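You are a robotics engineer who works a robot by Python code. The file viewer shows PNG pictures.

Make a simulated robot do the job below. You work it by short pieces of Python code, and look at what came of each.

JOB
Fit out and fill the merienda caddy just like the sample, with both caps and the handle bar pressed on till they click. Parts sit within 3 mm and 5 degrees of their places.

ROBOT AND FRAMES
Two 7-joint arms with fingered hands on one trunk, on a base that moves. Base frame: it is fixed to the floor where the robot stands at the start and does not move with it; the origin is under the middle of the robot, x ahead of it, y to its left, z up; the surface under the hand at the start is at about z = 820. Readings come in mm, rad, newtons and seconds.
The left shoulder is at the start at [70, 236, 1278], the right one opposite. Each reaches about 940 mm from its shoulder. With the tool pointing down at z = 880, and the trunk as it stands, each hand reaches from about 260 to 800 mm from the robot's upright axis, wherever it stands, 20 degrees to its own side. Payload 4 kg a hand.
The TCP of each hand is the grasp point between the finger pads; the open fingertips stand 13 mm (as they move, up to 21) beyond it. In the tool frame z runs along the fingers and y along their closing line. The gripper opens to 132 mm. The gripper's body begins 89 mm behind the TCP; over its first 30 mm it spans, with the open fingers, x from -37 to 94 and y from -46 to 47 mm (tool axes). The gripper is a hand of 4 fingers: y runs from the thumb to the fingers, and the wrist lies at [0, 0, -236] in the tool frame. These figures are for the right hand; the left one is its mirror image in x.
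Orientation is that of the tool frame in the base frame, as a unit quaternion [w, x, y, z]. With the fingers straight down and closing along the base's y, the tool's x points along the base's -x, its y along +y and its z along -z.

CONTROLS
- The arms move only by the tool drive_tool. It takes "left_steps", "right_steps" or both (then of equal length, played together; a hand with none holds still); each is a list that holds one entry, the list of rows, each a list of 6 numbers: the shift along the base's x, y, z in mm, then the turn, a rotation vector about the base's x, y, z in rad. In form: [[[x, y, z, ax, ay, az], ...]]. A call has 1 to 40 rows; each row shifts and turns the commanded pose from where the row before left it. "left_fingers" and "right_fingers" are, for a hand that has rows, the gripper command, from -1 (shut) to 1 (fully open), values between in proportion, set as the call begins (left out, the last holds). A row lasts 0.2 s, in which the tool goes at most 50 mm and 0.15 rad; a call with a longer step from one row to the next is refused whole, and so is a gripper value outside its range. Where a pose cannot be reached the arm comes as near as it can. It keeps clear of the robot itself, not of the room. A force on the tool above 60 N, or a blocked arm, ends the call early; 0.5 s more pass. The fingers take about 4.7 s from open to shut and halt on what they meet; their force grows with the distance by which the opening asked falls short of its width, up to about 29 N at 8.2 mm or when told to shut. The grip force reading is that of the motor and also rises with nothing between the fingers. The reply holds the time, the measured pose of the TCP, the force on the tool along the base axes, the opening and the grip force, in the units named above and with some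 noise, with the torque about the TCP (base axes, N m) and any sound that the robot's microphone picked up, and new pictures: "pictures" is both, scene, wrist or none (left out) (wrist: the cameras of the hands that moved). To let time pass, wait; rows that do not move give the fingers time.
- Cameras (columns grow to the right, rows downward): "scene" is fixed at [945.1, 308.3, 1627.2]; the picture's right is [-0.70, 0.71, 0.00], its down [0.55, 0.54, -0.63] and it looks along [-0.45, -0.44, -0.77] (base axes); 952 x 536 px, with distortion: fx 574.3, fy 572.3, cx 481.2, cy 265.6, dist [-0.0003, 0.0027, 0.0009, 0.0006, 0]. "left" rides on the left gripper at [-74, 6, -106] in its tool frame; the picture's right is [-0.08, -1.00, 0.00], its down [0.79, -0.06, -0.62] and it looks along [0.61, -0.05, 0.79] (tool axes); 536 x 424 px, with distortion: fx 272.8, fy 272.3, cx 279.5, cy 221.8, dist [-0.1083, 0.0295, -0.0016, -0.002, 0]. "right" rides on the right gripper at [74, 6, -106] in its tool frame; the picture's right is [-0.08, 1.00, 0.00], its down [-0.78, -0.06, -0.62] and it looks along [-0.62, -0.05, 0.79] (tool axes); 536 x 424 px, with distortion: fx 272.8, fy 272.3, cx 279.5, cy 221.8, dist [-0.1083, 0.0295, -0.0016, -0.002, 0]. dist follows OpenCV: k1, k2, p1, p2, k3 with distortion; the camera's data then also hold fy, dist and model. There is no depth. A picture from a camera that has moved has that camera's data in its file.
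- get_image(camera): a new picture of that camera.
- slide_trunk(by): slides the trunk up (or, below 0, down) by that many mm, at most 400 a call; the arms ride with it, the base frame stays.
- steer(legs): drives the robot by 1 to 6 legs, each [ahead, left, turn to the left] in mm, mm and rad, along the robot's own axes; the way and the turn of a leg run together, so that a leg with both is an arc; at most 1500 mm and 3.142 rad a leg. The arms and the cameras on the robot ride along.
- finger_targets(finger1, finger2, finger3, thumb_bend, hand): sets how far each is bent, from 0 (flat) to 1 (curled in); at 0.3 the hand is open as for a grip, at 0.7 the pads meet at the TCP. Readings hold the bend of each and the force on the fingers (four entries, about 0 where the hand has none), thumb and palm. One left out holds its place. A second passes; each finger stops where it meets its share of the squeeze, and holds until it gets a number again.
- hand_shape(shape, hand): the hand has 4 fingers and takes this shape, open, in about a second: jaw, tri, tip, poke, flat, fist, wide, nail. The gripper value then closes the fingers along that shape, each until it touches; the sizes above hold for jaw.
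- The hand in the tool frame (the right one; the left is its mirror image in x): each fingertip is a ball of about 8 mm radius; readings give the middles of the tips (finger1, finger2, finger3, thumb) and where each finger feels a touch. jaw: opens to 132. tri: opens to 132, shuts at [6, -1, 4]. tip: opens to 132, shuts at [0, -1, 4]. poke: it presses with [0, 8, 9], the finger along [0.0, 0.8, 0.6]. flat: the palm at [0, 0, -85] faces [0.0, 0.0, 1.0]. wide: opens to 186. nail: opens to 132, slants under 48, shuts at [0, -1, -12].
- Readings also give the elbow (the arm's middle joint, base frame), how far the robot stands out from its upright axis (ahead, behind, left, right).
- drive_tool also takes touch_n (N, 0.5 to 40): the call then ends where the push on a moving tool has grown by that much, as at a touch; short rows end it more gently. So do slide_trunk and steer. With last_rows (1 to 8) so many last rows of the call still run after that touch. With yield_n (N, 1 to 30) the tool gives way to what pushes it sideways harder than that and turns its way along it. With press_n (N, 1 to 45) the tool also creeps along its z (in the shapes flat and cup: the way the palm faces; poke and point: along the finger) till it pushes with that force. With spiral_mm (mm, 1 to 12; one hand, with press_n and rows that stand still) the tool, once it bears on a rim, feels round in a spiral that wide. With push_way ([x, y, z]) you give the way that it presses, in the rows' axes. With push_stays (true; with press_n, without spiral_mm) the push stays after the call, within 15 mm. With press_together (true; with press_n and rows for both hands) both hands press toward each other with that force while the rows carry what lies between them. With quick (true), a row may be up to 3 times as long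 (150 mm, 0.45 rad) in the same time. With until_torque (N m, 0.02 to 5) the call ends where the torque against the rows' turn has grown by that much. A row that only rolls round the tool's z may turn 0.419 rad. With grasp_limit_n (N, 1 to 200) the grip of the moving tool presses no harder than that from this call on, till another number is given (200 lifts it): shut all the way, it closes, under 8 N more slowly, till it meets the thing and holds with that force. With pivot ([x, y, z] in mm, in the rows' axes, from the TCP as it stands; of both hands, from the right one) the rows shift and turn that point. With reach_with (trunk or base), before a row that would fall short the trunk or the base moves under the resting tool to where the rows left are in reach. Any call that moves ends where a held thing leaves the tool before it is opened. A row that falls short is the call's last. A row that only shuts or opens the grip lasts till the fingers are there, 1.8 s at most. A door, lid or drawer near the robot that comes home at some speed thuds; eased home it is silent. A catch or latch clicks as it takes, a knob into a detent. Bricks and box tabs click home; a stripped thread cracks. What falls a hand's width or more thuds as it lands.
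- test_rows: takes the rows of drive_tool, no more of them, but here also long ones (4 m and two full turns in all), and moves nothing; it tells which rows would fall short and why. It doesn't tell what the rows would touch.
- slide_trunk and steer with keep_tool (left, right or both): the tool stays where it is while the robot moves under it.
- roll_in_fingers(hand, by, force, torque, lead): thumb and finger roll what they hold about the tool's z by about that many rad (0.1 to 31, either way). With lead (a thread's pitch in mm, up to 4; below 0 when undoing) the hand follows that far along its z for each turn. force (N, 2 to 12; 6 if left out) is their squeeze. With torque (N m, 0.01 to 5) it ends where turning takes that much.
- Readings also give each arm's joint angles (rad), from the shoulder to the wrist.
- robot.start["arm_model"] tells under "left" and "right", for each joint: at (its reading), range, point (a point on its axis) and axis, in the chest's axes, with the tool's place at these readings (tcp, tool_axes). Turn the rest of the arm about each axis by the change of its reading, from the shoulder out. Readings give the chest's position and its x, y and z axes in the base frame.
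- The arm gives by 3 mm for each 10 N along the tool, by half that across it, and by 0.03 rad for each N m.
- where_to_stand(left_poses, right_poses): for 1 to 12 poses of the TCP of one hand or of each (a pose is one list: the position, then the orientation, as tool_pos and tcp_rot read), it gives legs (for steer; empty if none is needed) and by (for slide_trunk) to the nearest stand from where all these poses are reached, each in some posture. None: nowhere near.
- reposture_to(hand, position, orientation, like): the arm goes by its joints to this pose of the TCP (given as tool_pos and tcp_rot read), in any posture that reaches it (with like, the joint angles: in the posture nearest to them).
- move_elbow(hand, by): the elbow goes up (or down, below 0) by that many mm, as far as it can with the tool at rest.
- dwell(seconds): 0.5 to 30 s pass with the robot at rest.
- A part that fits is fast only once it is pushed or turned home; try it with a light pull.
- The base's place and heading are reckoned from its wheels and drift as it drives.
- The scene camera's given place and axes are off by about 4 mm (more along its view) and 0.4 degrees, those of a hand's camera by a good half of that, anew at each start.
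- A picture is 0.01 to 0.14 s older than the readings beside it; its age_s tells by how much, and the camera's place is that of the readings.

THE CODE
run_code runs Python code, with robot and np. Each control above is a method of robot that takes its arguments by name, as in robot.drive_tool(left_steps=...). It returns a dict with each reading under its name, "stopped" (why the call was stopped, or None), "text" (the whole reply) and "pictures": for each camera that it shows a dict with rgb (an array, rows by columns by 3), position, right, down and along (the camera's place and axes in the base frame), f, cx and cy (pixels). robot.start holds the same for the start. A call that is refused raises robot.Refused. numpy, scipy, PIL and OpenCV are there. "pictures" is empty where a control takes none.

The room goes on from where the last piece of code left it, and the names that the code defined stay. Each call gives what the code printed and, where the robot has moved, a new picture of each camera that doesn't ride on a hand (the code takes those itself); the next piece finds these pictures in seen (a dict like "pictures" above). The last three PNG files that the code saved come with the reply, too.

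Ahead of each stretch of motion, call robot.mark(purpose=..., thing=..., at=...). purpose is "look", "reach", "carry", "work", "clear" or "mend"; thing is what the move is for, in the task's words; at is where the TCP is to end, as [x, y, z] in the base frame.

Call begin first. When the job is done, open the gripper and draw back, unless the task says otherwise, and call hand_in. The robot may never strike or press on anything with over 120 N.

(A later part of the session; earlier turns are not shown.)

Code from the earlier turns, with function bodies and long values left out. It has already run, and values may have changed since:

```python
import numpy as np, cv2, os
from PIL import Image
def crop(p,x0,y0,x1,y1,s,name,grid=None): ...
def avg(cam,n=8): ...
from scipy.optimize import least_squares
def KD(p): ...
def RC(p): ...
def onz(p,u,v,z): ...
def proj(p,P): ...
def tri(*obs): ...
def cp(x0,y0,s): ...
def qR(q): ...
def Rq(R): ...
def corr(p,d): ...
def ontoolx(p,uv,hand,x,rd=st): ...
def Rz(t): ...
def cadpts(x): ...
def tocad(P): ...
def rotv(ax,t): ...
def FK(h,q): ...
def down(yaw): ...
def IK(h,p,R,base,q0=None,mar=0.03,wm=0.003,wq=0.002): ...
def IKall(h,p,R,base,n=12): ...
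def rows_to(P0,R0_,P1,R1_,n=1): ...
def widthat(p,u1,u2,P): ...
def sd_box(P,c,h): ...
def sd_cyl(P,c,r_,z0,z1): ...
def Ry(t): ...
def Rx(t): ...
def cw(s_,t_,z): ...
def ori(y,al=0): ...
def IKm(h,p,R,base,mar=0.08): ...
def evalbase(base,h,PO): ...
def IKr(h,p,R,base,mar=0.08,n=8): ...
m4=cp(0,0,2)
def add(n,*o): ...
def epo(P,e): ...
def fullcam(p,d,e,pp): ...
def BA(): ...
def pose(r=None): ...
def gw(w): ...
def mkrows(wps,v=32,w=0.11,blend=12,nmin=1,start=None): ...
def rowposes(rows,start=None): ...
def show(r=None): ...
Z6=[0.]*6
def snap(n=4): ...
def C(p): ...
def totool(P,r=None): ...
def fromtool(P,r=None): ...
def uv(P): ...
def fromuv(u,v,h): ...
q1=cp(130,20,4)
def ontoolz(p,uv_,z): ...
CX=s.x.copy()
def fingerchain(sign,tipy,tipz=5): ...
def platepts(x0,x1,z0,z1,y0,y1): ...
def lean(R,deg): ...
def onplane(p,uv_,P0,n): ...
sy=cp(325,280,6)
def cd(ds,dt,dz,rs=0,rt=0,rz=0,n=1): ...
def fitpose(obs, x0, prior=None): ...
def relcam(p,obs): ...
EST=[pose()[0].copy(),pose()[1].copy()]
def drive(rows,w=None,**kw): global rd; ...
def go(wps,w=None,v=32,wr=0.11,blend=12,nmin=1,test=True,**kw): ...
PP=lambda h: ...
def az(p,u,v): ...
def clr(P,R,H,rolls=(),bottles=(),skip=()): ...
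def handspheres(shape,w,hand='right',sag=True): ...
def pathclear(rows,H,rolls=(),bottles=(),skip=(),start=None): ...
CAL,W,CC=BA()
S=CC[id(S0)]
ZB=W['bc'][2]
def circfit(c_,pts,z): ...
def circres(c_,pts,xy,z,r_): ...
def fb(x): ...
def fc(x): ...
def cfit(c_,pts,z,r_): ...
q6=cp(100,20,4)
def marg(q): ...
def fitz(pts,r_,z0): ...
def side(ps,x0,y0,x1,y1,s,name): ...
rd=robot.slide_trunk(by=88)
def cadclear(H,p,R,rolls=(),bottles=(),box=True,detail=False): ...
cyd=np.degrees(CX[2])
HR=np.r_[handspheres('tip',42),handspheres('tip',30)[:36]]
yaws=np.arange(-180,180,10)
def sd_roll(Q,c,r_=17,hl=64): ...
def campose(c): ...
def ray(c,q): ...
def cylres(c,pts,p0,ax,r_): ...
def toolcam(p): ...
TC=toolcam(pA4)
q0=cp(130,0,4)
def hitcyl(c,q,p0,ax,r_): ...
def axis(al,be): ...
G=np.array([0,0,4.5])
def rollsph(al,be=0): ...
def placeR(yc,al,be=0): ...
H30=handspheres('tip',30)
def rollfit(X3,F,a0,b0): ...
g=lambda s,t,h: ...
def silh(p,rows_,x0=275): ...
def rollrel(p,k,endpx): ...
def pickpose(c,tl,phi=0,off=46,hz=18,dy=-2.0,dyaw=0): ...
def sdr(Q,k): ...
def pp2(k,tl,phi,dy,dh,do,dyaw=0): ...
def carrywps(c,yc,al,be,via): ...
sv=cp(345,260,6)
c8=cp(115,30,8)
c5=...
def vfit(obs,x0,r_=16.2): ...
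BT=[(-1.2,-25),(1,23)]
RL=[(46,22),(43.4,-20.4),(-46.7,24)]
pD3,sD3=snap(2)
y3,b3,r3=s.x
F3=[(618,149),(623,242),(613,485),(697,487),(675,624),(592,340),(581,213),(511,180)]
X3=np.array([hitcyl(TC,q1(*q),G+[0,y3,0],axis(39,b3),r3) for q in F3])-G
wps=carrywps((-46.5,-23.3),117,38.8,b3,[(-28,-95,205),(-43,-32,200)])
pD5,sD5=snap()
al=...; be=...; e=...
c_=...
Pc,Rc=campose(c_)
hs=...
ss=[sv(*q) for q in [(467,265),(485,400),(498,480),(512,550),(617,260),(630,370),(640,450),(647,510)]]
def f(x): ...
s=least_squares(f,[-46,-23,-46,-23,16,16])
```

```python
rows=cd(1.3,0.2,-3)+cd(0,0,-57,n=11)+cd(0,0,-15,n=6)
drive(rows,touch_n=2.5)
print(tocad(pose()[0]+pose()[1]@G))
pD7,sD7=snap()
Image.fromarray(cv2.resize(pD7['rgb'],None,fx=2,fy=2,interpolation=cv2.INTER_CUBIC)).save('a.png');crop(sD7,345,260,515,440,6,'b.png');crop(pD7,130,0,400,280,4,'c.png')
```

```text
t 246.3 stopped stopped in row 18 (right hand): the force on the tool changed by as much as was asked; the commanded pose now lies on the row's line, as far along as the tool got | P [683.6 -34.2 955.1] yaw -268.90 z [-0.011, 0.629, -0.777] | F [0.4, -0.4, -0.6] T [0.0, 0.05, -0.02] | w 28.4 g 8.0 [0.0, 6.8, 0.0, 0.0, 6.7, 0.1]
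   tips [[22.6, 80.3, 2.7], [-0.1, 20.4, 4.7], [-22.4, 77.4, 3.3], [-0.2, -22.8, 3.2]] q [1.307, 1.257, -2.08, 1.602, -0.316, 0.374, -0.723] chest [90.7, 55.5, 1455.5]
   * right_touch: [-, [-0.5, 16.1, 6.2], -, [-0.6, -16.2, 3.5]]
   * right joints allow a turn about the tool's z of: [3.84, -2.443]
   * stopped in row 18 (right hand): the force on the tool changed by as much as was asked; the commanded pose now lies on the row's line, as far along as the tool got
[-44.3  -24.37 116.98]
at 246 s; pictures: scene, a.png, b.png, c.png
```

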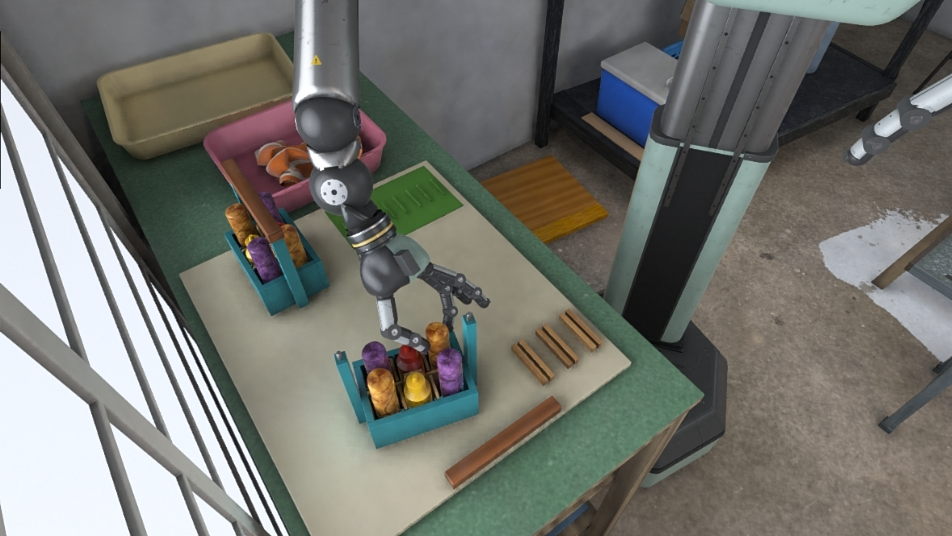

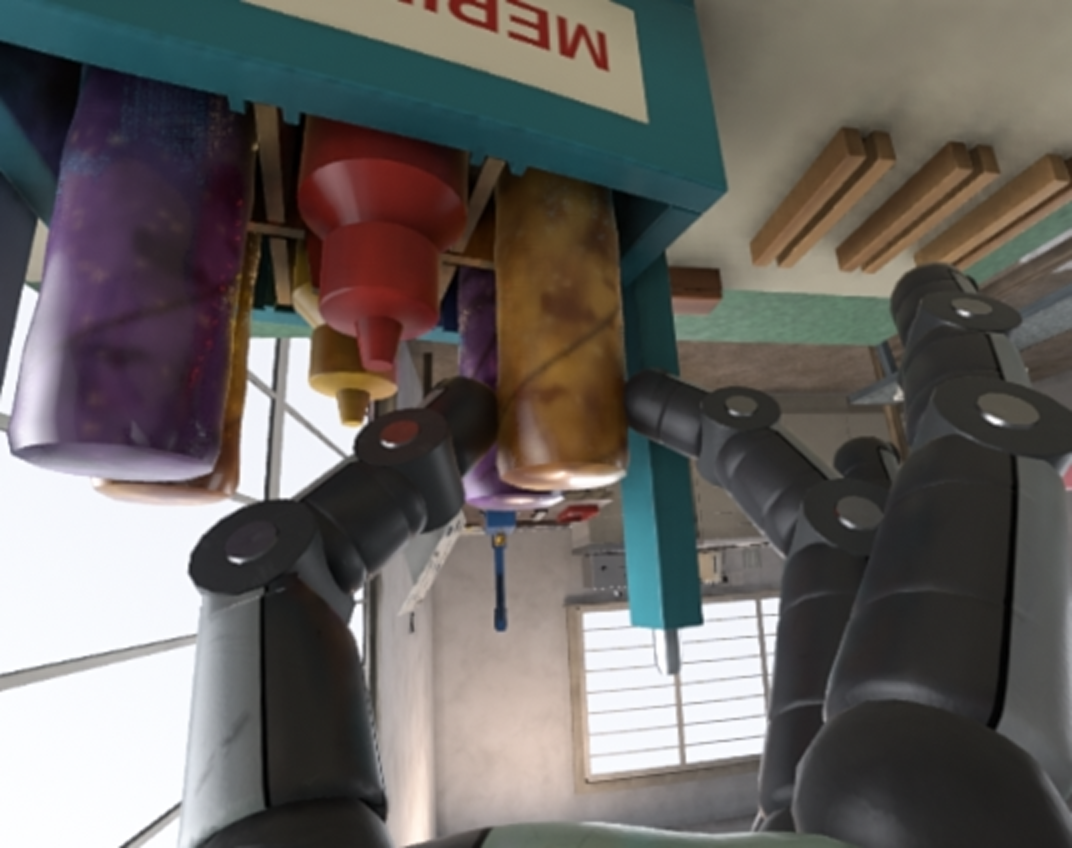

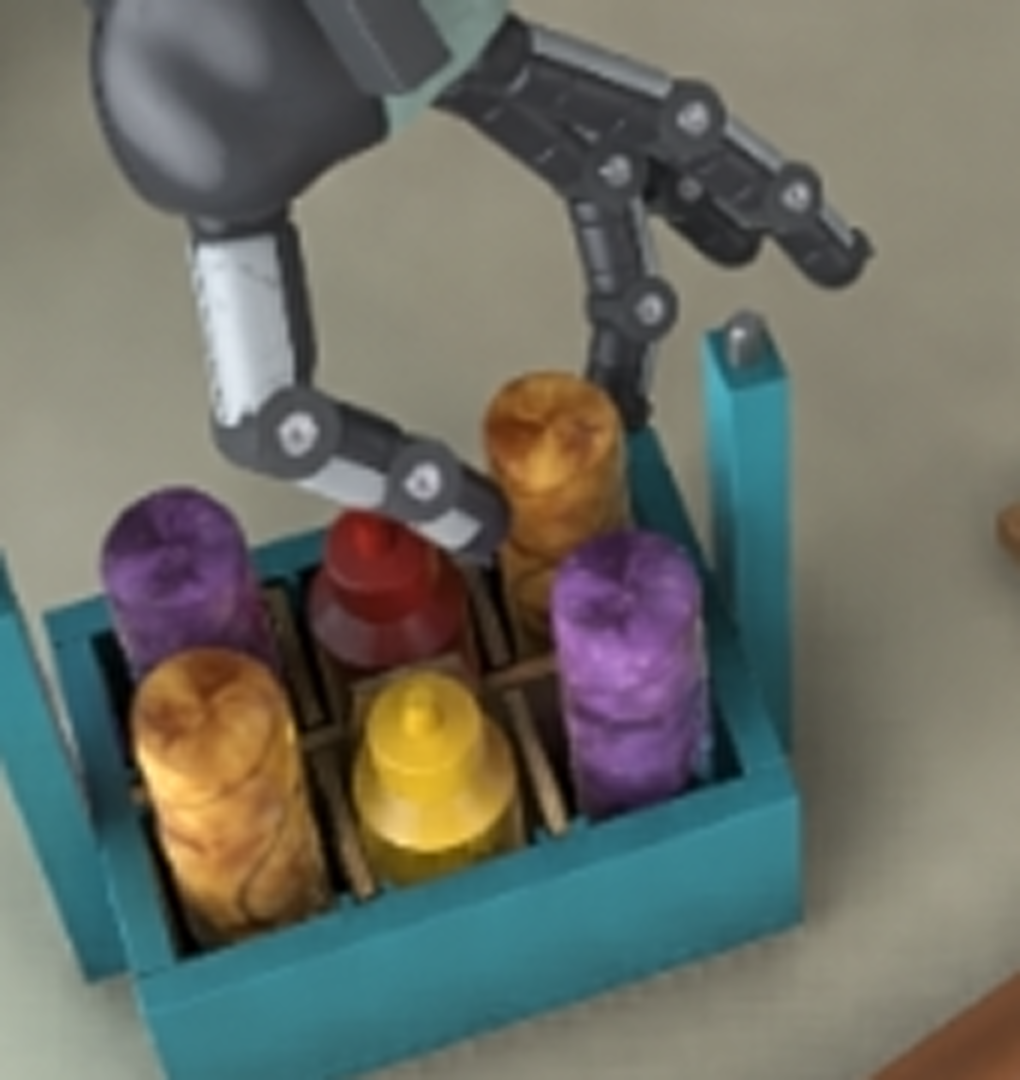

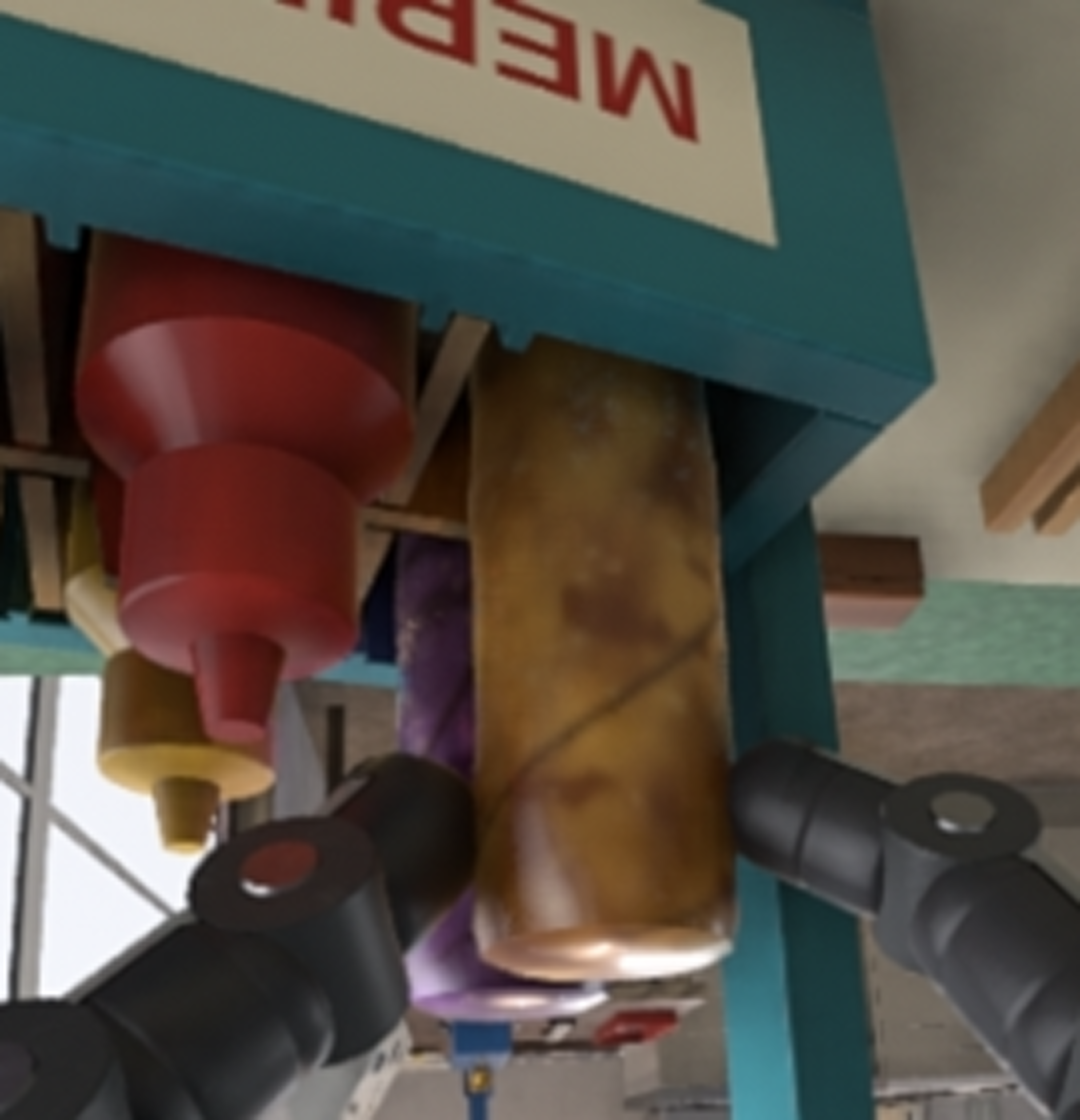

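```python
cD=relcam(pD7,[(W['c--'],q0(935,381)),(W['ci--'],q0(820,410)),(cw(-76.6,-8.7,172.8),m4(662,627)),(cw(-90.6,-8.7,172.8),m4(703,624)),(cw(-76.6,8.7,172.8),m4(632,625))])
print('rim',[np.round(tocad(onz(cD,*m4(*q),ZB+69.8)),1).tolist() for q in [(0,41),(150,80),(229,109),(246,113),(284,122),(298,125),(0,107),(50,195)]],'div',tocad(onz(cD,*m4(276,220),ZB+66)),tocad(onz(cD,*m4(275,228),ZB+66)))
hp=[m4(*q) for q in [(82,70),(62,160),(45,240),(28,330),(10,420),(254,120),(250,200),(236,300),(222,420)]]
print('p1',vfit([(cD,hp),(c5,[c8(*q) for q in [(156,350),(160,500),(176,760),(552,400),(562,540),(574,780)]])],[44,-21],16.5))
print('o2',vfit([(cD,[q0(*q) for q in [(470,380),(473,560),(476,760),(476,900),(706,400),(722,560),(730,760),(737,900)]]),(S,[sv(*q) for q in [(484,440),(510,600),(624,430),(632,520)]])],[-46,-23],16.0))
Pc,Rc=campose(cD);print(tocad(Pc+Rc@G))
others=[(46,22),(-46.7,24),(-45.5,-23.5)]
HJ=np.r_[handspheres('jaw',42),handspheres('jaw',28)]
for nm,HH in (('tip',HR),('jaw',HJ)):
  print(nm,'  ',' '.join('%4d'%y for y in yaws))
  for tl in (45,30,15,0,-15,-30):
    row=[cadclear(HH,np.array([45,-22,122.])-ori(y,tl)@G,ori(y,tl),others,BT) for y in yaws]
    print('%5d '%tl,' '.join('%4d'%v if v>0 else '   .' for v in row))
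```

```text
relcam shift [-0.85  0.88 -0.53] [ 0.11 -0.07  0.06] res 1.195406074453615
rim [[62.0, -44.0, 69.8], [42.0, -43.8, 69.8], [29.8, -41.0, 69.8], [26.9, -40.9, 69.8], [20.2, -40.7, 69.8], [17.6, -40.7, 69.8], [68.9, -28.5, 69.8], [71.2, -3.0, 69.8]] div [23.97 -1.53 66.  ] [24.42  2.17 66.  ]
p1 (array([ 44.4, -20.2]), np.float64(1.4))
o2 (array([-45. , -21.3]), np.float64(1.2))
[-43.94 -23.5  118.46]
tip    -180 -170 -160 -150 -140 -130 -120 -110 -100  -90  -80  -70  -60  -50  -40  -30  -20  -10    0   10   20   30   40   50   60   70   80   90  100  110  120  130  140  150  160  170
   45     .    .    .    .    2    8    7    9    7    4    0    .    .    .    .    .    .    .    .    .    .    .    .    .    .    .    .    .    .    .    .    .    .    .    .    .
   30     .    .    .    .    2    7   12   11    8    4    0    .    .    .    .    .    .    .    .    .    .    .    .    .    .    .    .    .    .    .    .    .    .    .    .    .
   15     .    .    .    .    2    7   12   11    7    0    .    .    .    .    .    .    .    .    .    .    .    .    .    .    .    .    .    .    .    .    .    .    .    .    .    .
    0     .    .    .    .    1    6   12    5    .    .    .    .    .    .    .    .    .    .    .    .    .    .    .    .    .    .    .    .    .    .    .    .    .    .    .    .
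  -15     .    .    .    .    .    1    4    1    .    .    .    .    .    .    .    .    .    .    .    .    .    .    .    .    .    .    .    .    .    .    .    .    .    .    .    .
  -30     .    .    .    .    .    .    0    .    .    .    .    .    .    .    .    .    .    .    .    .    .    .    .    .    .    .    .    .    .    .    .    .    .    .    .    .
jaw    -180 -170 -160 -150 -140 -130 -120 -110 -100  -90  -80  -70  -60  -50  -40  -30  -20  -10    0   10   20   30   40   50   60   70   80   90  100  110  120  130  140  150  160  170
   45     .    .    .    .    2    6    2    .    .    .    .    .    .    .    .    .    .    .    .    .    .    .    .    .    .    .    .    .    .    .    .    .    .    .    .    .
   30     .    .    .    .    2    3    .    .    .    .    .    .    .    .    .    .    .    .    .    .    .    .    .    .    .    .    .    .    .    .    .    .    .    .    .    .
   15     .    .    .    .    2    1    .    .    .    .    .    .    .    .    .    .    .    .    .    .    .    .    .    .    .    .    .    .    .    .    .    .    .    .    .    .
    0     .    .    .    .    1    1    .    .    .    .    .    .    .    .    .    .    .    .    .    .    .    .    .    .    .    .    .    3    .    .    .    .    .    .    .    .
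  -15     .    .    .    .    .    1    .    .    .    .    .    .    .    .    .    .    .    .    .    .    .    .    .    .    .    .    .    4    .    .    .    .    .    .    .    .
  -30     .    .    .    .    .    .    .    .    .    .    .    .    .    .    .    .    .    .    .    .    .    .    .    .    .    .    1    5    .    .    .    .    .    .    .    .
at 246 s; pictures: none, as the robot has not moved
```

```python
P0,R0=EST[0].copy(),EST[1].copy()
RL=others+[(44.2,-20.3)]
Rm=ori(-118+cyd+360,25);gm=lambda s,t,h:cw(s,t,h)-Rm@G
H44=handspheres('tip',44)
for wps in ([(P0+[0,0,48],R0),(cw(-15,-40,190),ori(135,-15)),(cw(30,-32,185),ori(195,15)),(gm(44.2,-20.3,170),Rm),(gm(44.2,-20.3,150),Rm)],):
    rows=mkrows(wps,34,0.135,7,start=tuple(EST))
    d=pathclear(rows,H44,rolls=RL,bottles=BT);print(len(rows),d)
    print(pathclear(cd(0,0,-30,n=3),H44,RL,BT,start=wps[-1]))
    t=robot.test_rows(right_steps=[rows+cd(0,0,-30,n=3)])['text'];print(t[:300].split('\n')[0])
```

```text
23 {'post-1': 21.0, 'post1': 17.7, 'roll(46, 22)': 16.0, 'roll(-46.7, 24)': 19.5, 'roll(-45.5, -23.5)': 2.6, 'roll(44.2, -20.3)': 6.0, 'bot(-1.2, -25)': 10.6, 'bot(1, 23)': 23.8, 'tab': 32.0}
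{'post1': 17.7, 'roll(46, 22)': 14.1, 'roll(-46.7, 24)': 29.2, 'roll(-45.5, -23.5)': 17.2, 'roll(44.2, -20.3)': 3.3, 'bot(-1.2, -25)': 14.2, 'bot(1, 23)': 18.6, 'tab': 29.0}
every row is in reach
at 246 s; pictures: scene
```

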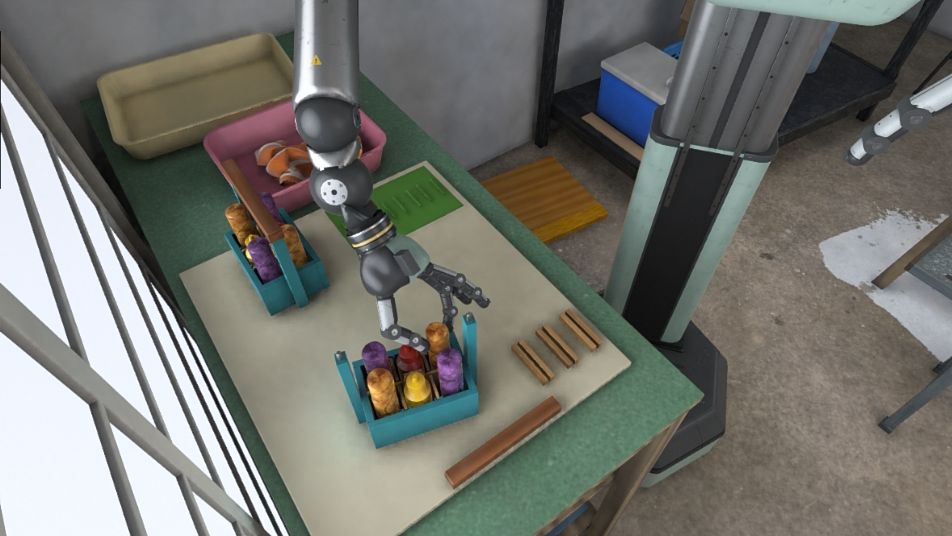

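```python
robot.mark(purpose='clear',thing='orange roll',at=[float(x) for x in P0])
drive([Z6],w=43)
robot.mark(purpose='mend',thing='purple roll, off its place by over 3 mm',at=[float(x) for x in gm(46,-23,120)])
go(wps,v=34,wr=0.135,blend=7)
pE1,sE1=snap()
Image.fromarray(cv2.resize(pE1['rgb'],None,fx=2,fy=2,interpolation=cv2.INTER_CUBIC)).save('a.png');crop(sE1,325,280,495,460,6,'b.png');crop(pE1,100,20,370,300,4,'c.png')
```

```text
t 247.8 stopped None | P [683.6 -34.8 954.8] yaw -268.93 z [-0.01, 0.63, -0.776] | F [-0.6, 0.2, 0.4] T [-0.02, -0.02, 0.04] | w 43.3 g 0.0 [0.0, 0.0, 0.0, 0.0, 0.0, 0.1]
   tips [[22.6, 101.1, -11.4], [0.0, 29.5, 4.4], [-23.1, 100.9, -11.2], [0.1, -30.4, 3.9]] q [1.306, 1.257, -2.08, 1.602, -0.314, 0.372, -0.723] chest [90.3, 55.7, 1455.6]
   * right_mean force: [0.02, -0.15, 0.41]
   * right joints allow a turn about the tool's z of: [3.84, -2.443]
t 252.9 stopped None | P [763.6 -65.8 989.5] yaw -143.95 z [0.34, 0.25, -0.907] | F [-0.2, 0.8, 1.2] T [-0.01, -0.01, 0.02] | w 43.3 g 0.0 [0.0, 0.0, 0.0, 0.1, 0.0, 0.0]
   tips [[23.6, 101.6, -11.3], [0.0, 29.5, 4.4], [-22.0, 99.3, -9.9], [0.1, -30.4, 3.9]] q [1.618, 1.213, -2.236, 1.765, -0.534, -0.237, -2.854] chest [89.5, 57.3, 1452.6]
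   * right joints allow a turn about the tool's z of: [5.934, -0.175]
at 253 s; pictures: scene, a.png, b.png, c.png
```

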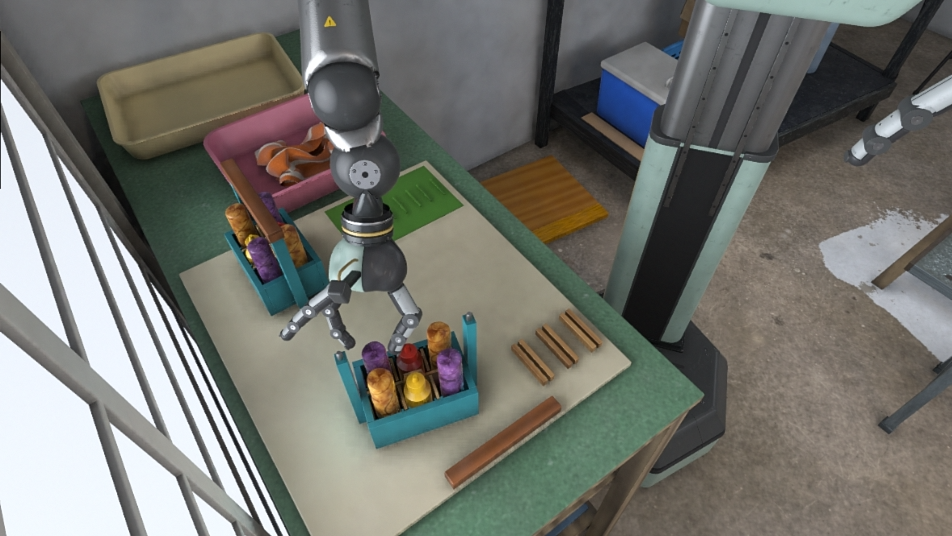

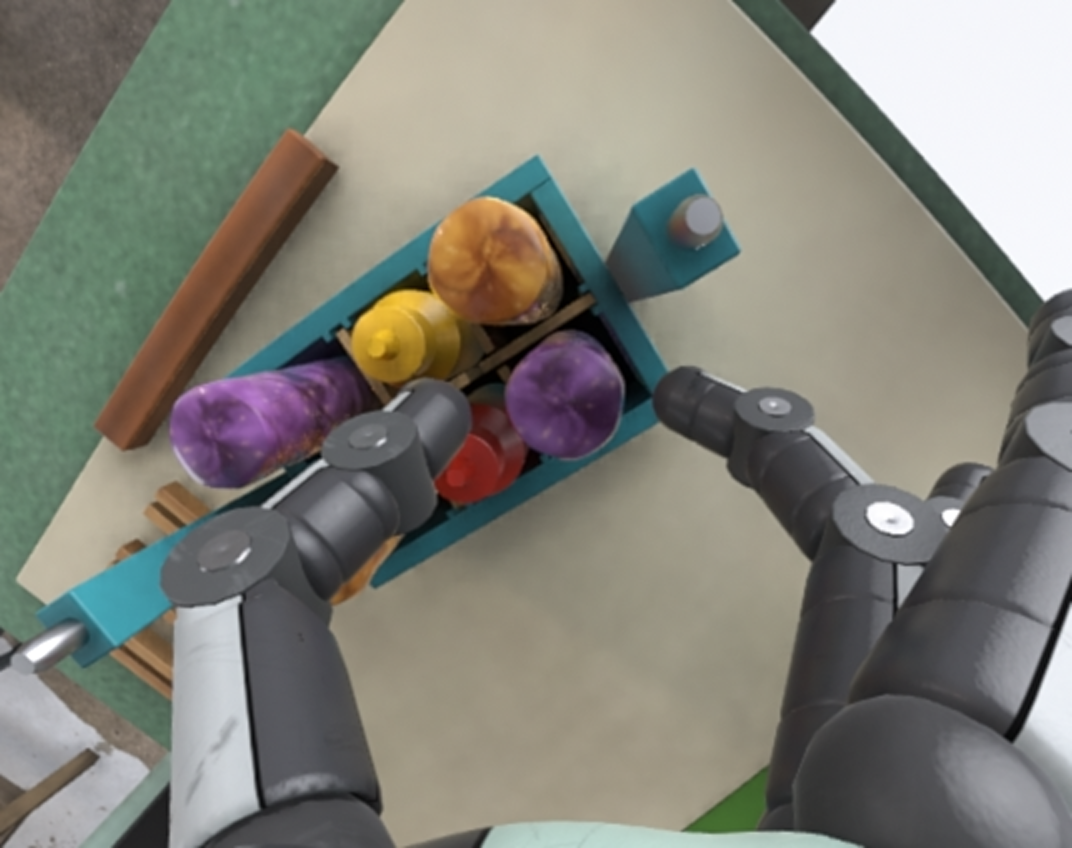

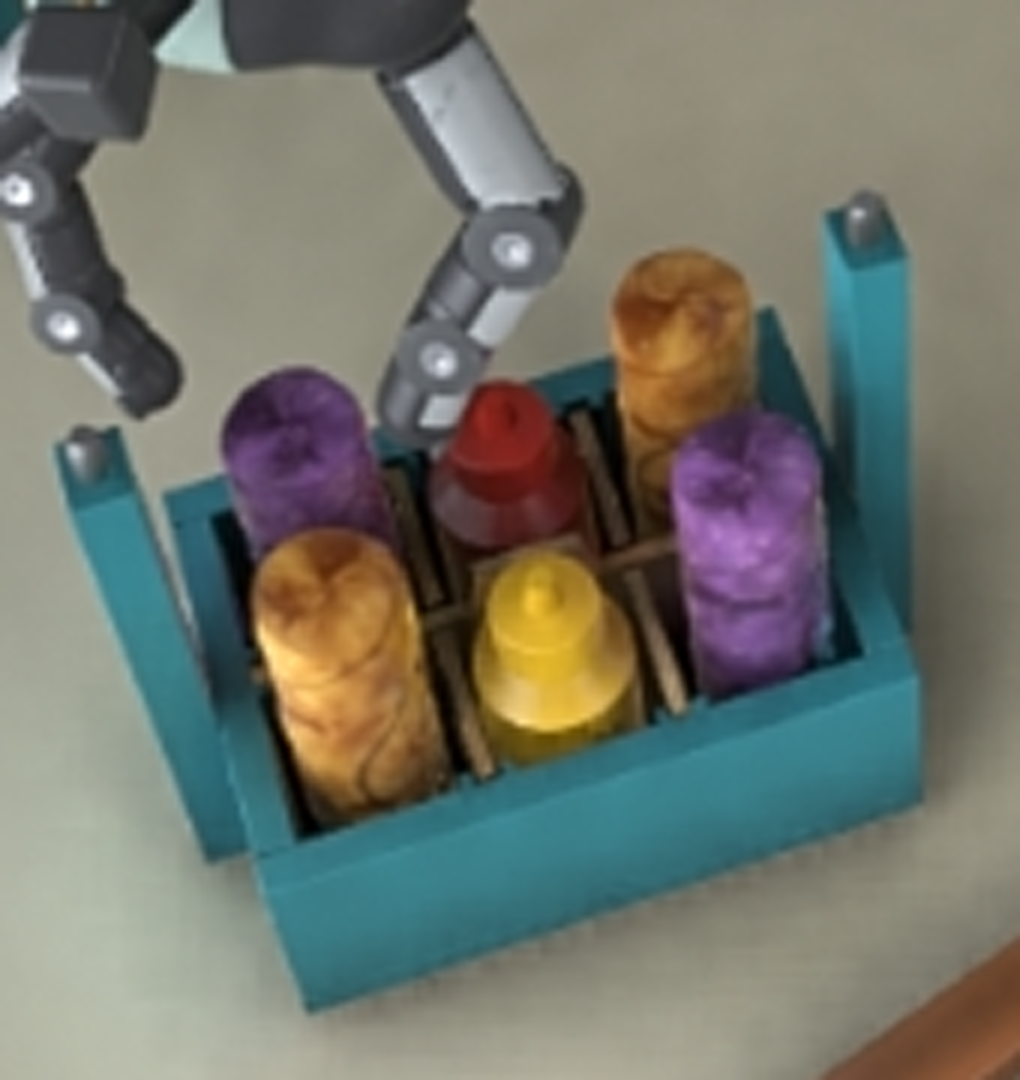

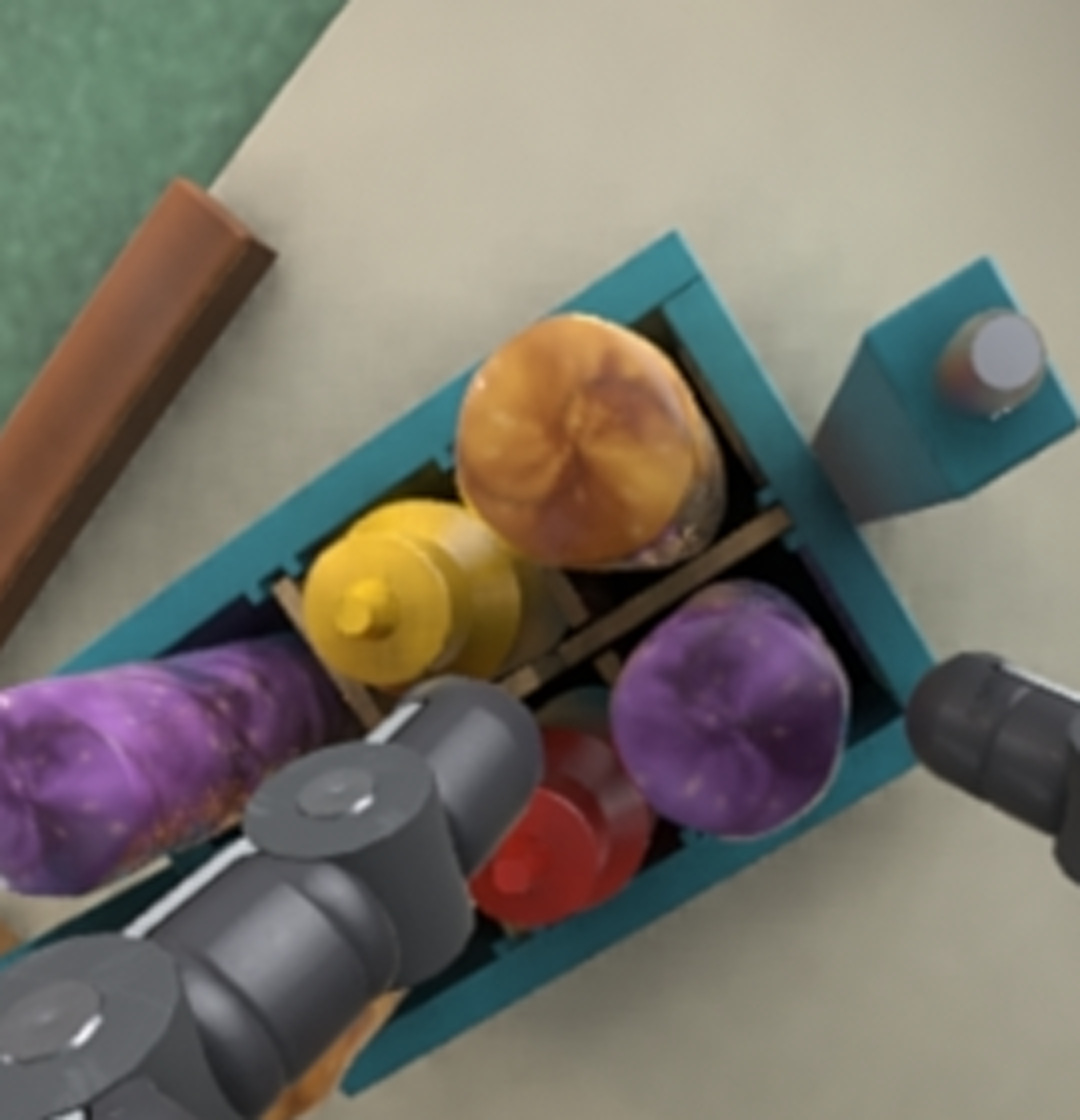

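```python
cE=relcam(pE1,[(W['c++'],q6(677,229)),(W['ci++'],q6(661,306)),(W['ci+-'],q6(901,714)),(W['c--'],q6(349,1098))])
Pc,Rc=campose(cE);print('grip',tocad(Pc+Rc@G),tocad(EST[0]+EST[1]@G))
for nm,a,b in (('p1',q6(736,727),sy(294,437)),('o1',q6(573,437),sy(329,590)),('p2',m4(210,436),sy(746,478)),('yel',q6(354,616),sy(538,586)),('red',q6(513,873),sy(493,403)),
               ('peg+',q6(1004,352),sy(83,441)),('peg-',m4(25,660),sy(863,205)),('post+ ++',q6(987,255),sy(71,510)),('post+ -+',q6(864,334),sy(135,493)),('post+ --',q6(957,497),sy(119,425))):
    X,e=tri((cE,*a),(S,*b));print(nm,np.round(tocad(X),1),e)
top=[q6(*q) for q in [(610,720),(632,655),(685,618),(745,607),(805,640),(840,720),(812,798),(745,838),(675,818),(628,772)]]
print('p1 top',cfit(cE,top,ZB+135,15.5),circfit(cE,top,ZB+135)[2])
top=[q6(*q) for q in [(456,445),(485,365),(570,314),(650,345),(695,440),(665,530),(580,568),(495,535)]]
print('o1 top',cfit(cE,top,ZB+135,15.5))
print('post top',[np.round(tocad(onz(cE,*q6(*q),ZB+172.8)),1).tolist() for q in [(987,255),(864,334),(957,497),(1081,423)]])
print('bar',[np.round(onz(cE,*m4(*q),ZB+17),1).tolist() for q in [(290,129),(325,158),(95,426),(123,449)]])
```

```text
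relcam shift [ 1.13  0.52 -0.65] [ 0.17  0.21 -0.11] res 1.0053235368690139
grip [ 43.75 -19.88 150.79] [ 44.03 -19.84 150.24]
p1 [ 43.4 -22.1 126.9] [0.36, 0.36]
o1 [ 45.7  21.8 134. ] [0.16, 0.16]
p2 [-47.3  25.8 134.5] [1.37, 1.37]
yel [  1.   22.5 109.9] [1.1, 1.1]
red [ -1.4 -25.3 110.9] [0.36, 0.36]
peg+ [ 84.2  -0.  184. ] [0.08, 0.08]
peg- [-83.7   0.3 185.6] [0.69, 0.69]
post+ ++ [ 90.2   8.5 173.7] [0.25, 0.25]
post+ -+ [ 77.2   8.5 172.8] [0.24, 0.24]
post+ -- [ 77.1  -8.8 172.4] [0.15, 0.15]
p1 top [ 43.07 -20.17 135.  ] 15.279180041172872
o1 top [ 45.72  20.66 135.  ]
post top [[90.2, 8.7, 172.8], [76.9, 8.5, 172.8], [76.8, -8.8, 172.8], [90.3, -8.9, 172.8]]
bar [[788.1, 102.3, 851.6], [785.2, 81.4, 851.6], [601.8, 133.5, 851.6], [598.9, 114.5, 851.6]]
at 253 s; pictures: none, as the robot has not moved
```

```python
go([(EST[0]+Rz(CX[2])@[-0.2,-0.3,-30],EST[1])],v=10,touch_n=3)
assert rd['stopped'] is None
drive([Z6]*4,w=0,grasp_limit_n=8)
assert 25<rd['right_gripper_width']<33
drive(cd(0,0,2.5)+cd(1.2,-1.4,1)+cd(1.2,-1.4,0))
pE2,sE2=snap()
crop(sE2,325,280,495,460,6,'b.png');crop(pE2,100,20,370,300,4,'c.png')
```

```text
t 254.7 stopped None | P [764.3 -67.  959.1] yaw -143.95 z [0.34, 0.25, -0.907] | F [-0.1, 0.2, -0.5] T [0.03, 0.0, 0.0] | w 43.3 g 0.1 [0.0, 0.0, 0.0, 0.1, 0.0, 0.1]
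   tips [[23.6, 101.6, -11.3], [0.0, 29.5, 4.4], [-22.0, 99.3, -9.9], [0.1, -30.4, 3.9]] q [1.539, 1.171, -2.244, 1.705, -0.45, -0.234, -2.866] chest [89.2, 57.0, 1452.6]
   * right joints allow a turn about the tool's z of: [6.109, -0.175]
t 256.6 stopped None | P [764.2 -66.9 959. ] yaw -143.95 z [0.34, 0.25, -0.907] | F [0.6, 0.4, -0.6] T [-0.03, -0.03, 0.0] | w 29.2 g 7.6 [0.0, 6.6, 0.1, 0.0, 6.6, 0.0]
   tips [[23.3, 87.7, -0.7], [0.3, 22.1, 5.0], [-22.8, 81.1, 2.2], [-0.3, -22.8, 2.6]] q [1.539, 1.171, -2.244, 1.705, -0.45, -0.236, -2.866] chest [89.3, 57.0, 1452.6]
   * right_mean force: [-0.17, 0.01, 0.17]
   * right_touch: [-, [0.0, 16.9, 5.1], -, [0.0, -14.7, 2.6]]
   * right joints allow a turn about the tool's z of: [6.109, -0.175]
t 257.7 stopped None | P [764.4 -70.6 963.6] yaw -144.06 z [0.34, 0.25, -0.907] | F [1.6, 0.2, -1.3] T [0.01, 0.03, -0.01] | w 29.2 g 7.9 [0.1, 6.6, 0.0, 0.0, 6.6, 0.0]
   tips [[23.5, 87.5, -0.3], [0.3, 22.1, 5.0], [-22.9, 80.8, 2.6], [-0.3, -22.8, 2.6]] q [1.546, 1.183, -2.243, 1.71, -0.459, -0.232, -2.871] chest [89.3, 56.9, 1452.6]
   * right_touch: [-, [-0.6, 17.2, 4.6], -, [-0.1, -14.8, 2.8]]
   * right joints allow a turn about the tool's z of: [6.109, -0.175]
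at 258 s; pictures: scene, b.png, c.png
```

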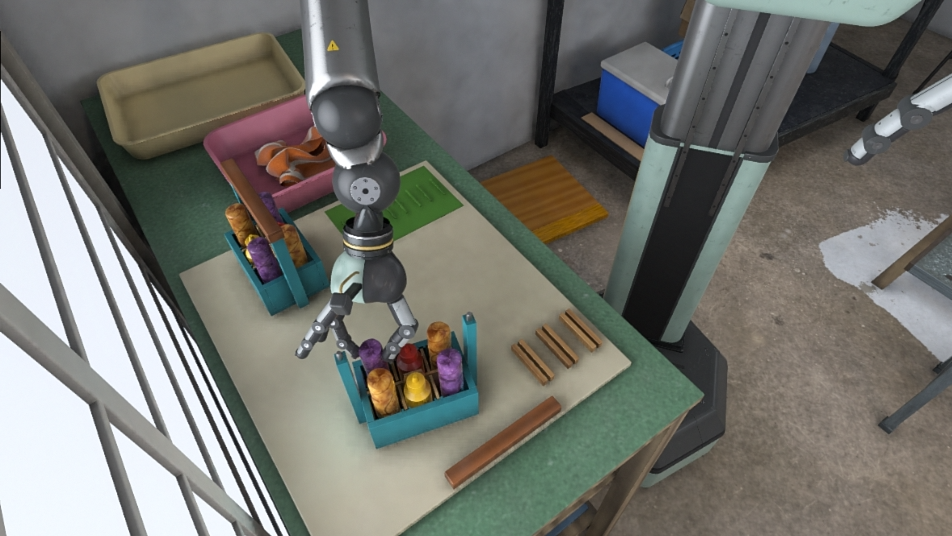

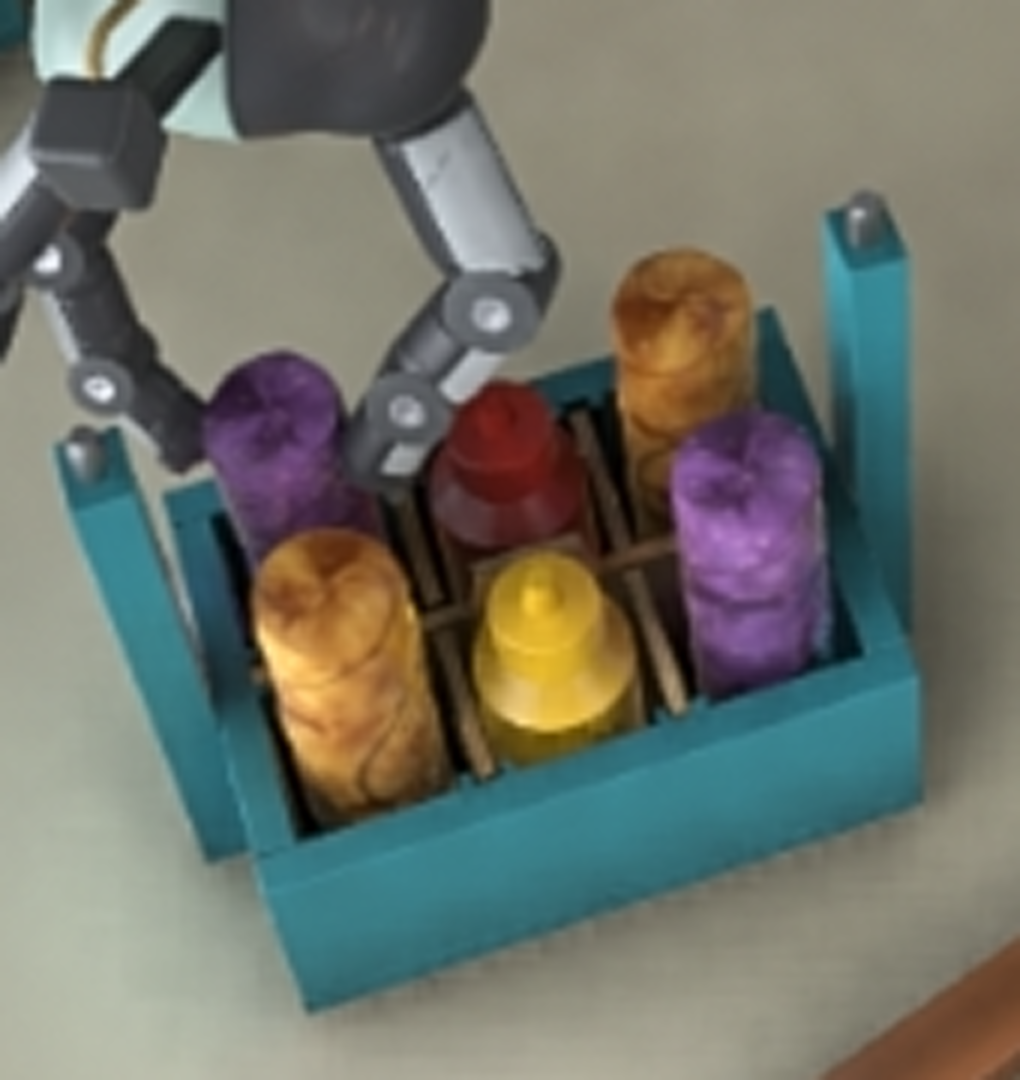

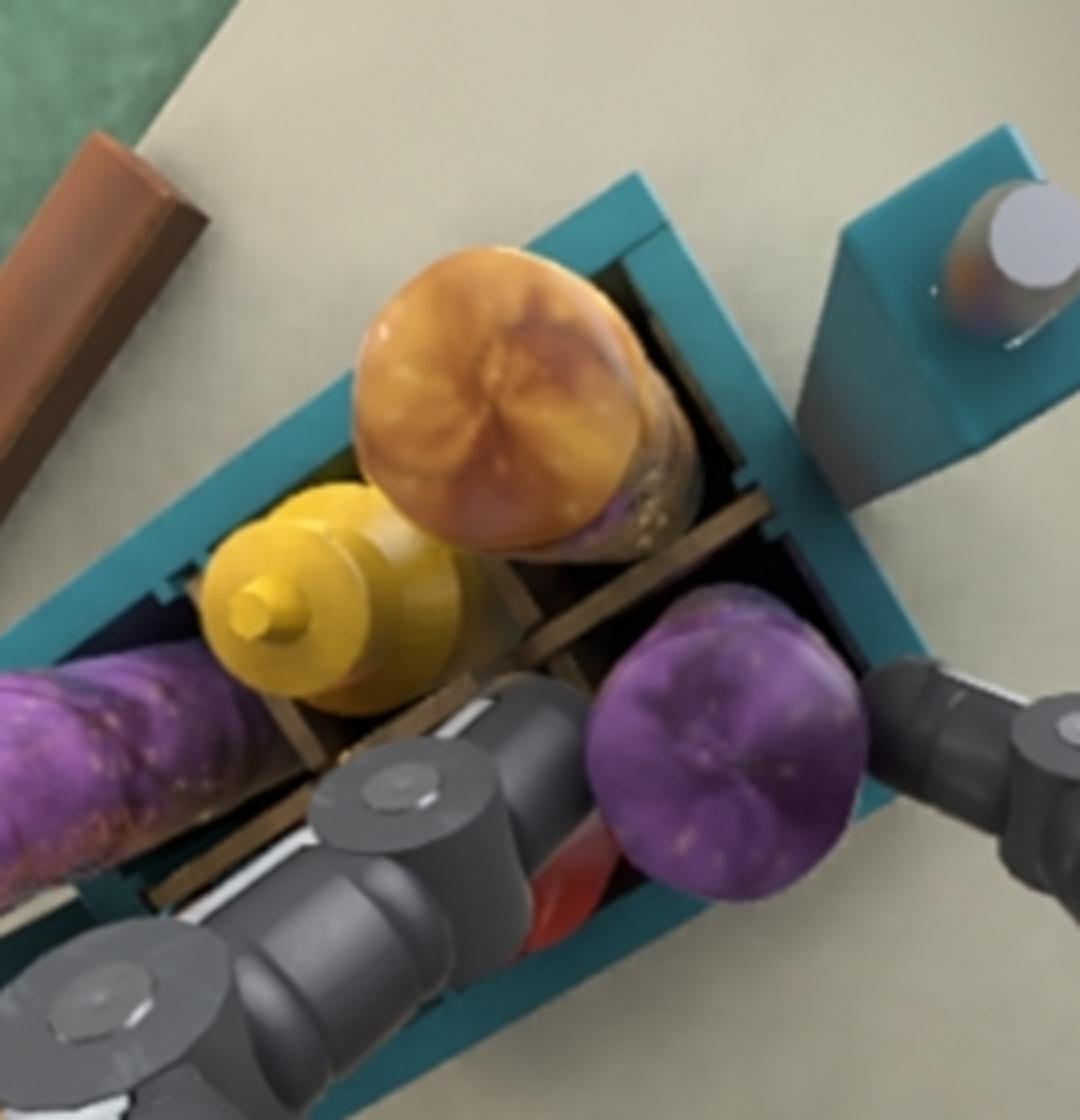

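```python
c_=relcam(pE2,[(W['c++'],q6(638,170)),(W['ci++'],q6(620,260)),(cw(76.9,8.6,172.8),q6(841,233)),(cw(76.9,-8.8,172.8),q6(974,452)),(cw(90.2,8.7,172.8),q6(1009,121))])
t_=cfit(c_,[q6(*q) for q in [(585,750),(610,675),(670,632),(745,622),(825,660),(868,750),(840,845),(750,902),(660,880),(605,825)]],ZB+138.5,15.2);print(t_)
assert np.linalg.norm(t_[:2]-[46,-23])<1.5
drive(cd(0,0,-7,n=5),touch_n=2)
drive([Z6],w=43)
pE3,sE3=snap()
crop(sE3,325,280,495,460,6,'b.png');crop(pE3,100,20,370,300,4,'c.png')
crop(sE3,430,380,580,500,7,'a.png')
```

```text
relcam shift [ 0.67  1.07 -0.25] [ 0.08 -0.03  0.15] res 0.5050787822373763
[ 46.13 -23.56 138.5 ]
t 259.2 stopped stopped in row 5 (right hand): the force on the tool changed by as much as was asked; the commanded pose now lies on the row's line, as far along as the tool got | P [764.7 -69.2 958.2] yaw -144.09 z [0.342, 0.248, -0.906] | F [0.5, 1.1, 1.4] T [-0.01, -0.02, 0.02] | w 29.3 g 8.6 [0.0, 7.2, 0.0, 0.0, 7.3, 0.0]
   tips [[23.5, 87.5, -0.3], [0.3, 22.1, 5.0], [-22.9, 80.8, 2.6], [-0.3, -21.8, 2.5]] q [1.536, 1.176, -2.243, 1.702, -0.449, -0.23, -2.873] chest [89.1, 57.0, 1452.6]
   * right_touch: [-, [-0.5, 17.3, 5.9], -, [-0.8, -14.6, 3.3]]
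   * right joints allow a turn about the tool's z of: [6.109, -0.175]
   * stopped in row 5 (right hand): the force on the tool changed by as much as was asked; the commanded pose now lies on the row's line, as far along as the tool got
t 260.7 stopped None | P [764.3 -69.6 958. ] yaw -144.06 z [0.34, 0.25, -0.907] | F [-0.4, 0.4, 0.2] T [0.0, 0.0, 0.04] | w 43.5 g 0.0 [0.0, 0.0, 0.1, 0.1, 0.0, 0.0]
   tips [[23.1, 100.7, -10.1], [0.1, 28.9, 5.6], [-23.5, 101.4, -11.1], [0.3, -30.7, 3.4]] q [1.534, 1.176, -2.243, 1.702, -0.449, -0.23, -2.875] chest [89.1, 57.0, 1452.6]
   * right_mean force: [-0.07, 0.06, 0.71]
   * right joints allow a turn about the tool's z of: [6.109, -0.175]
at 261 s; pictures: scene, b.png, c.png, a.png
```

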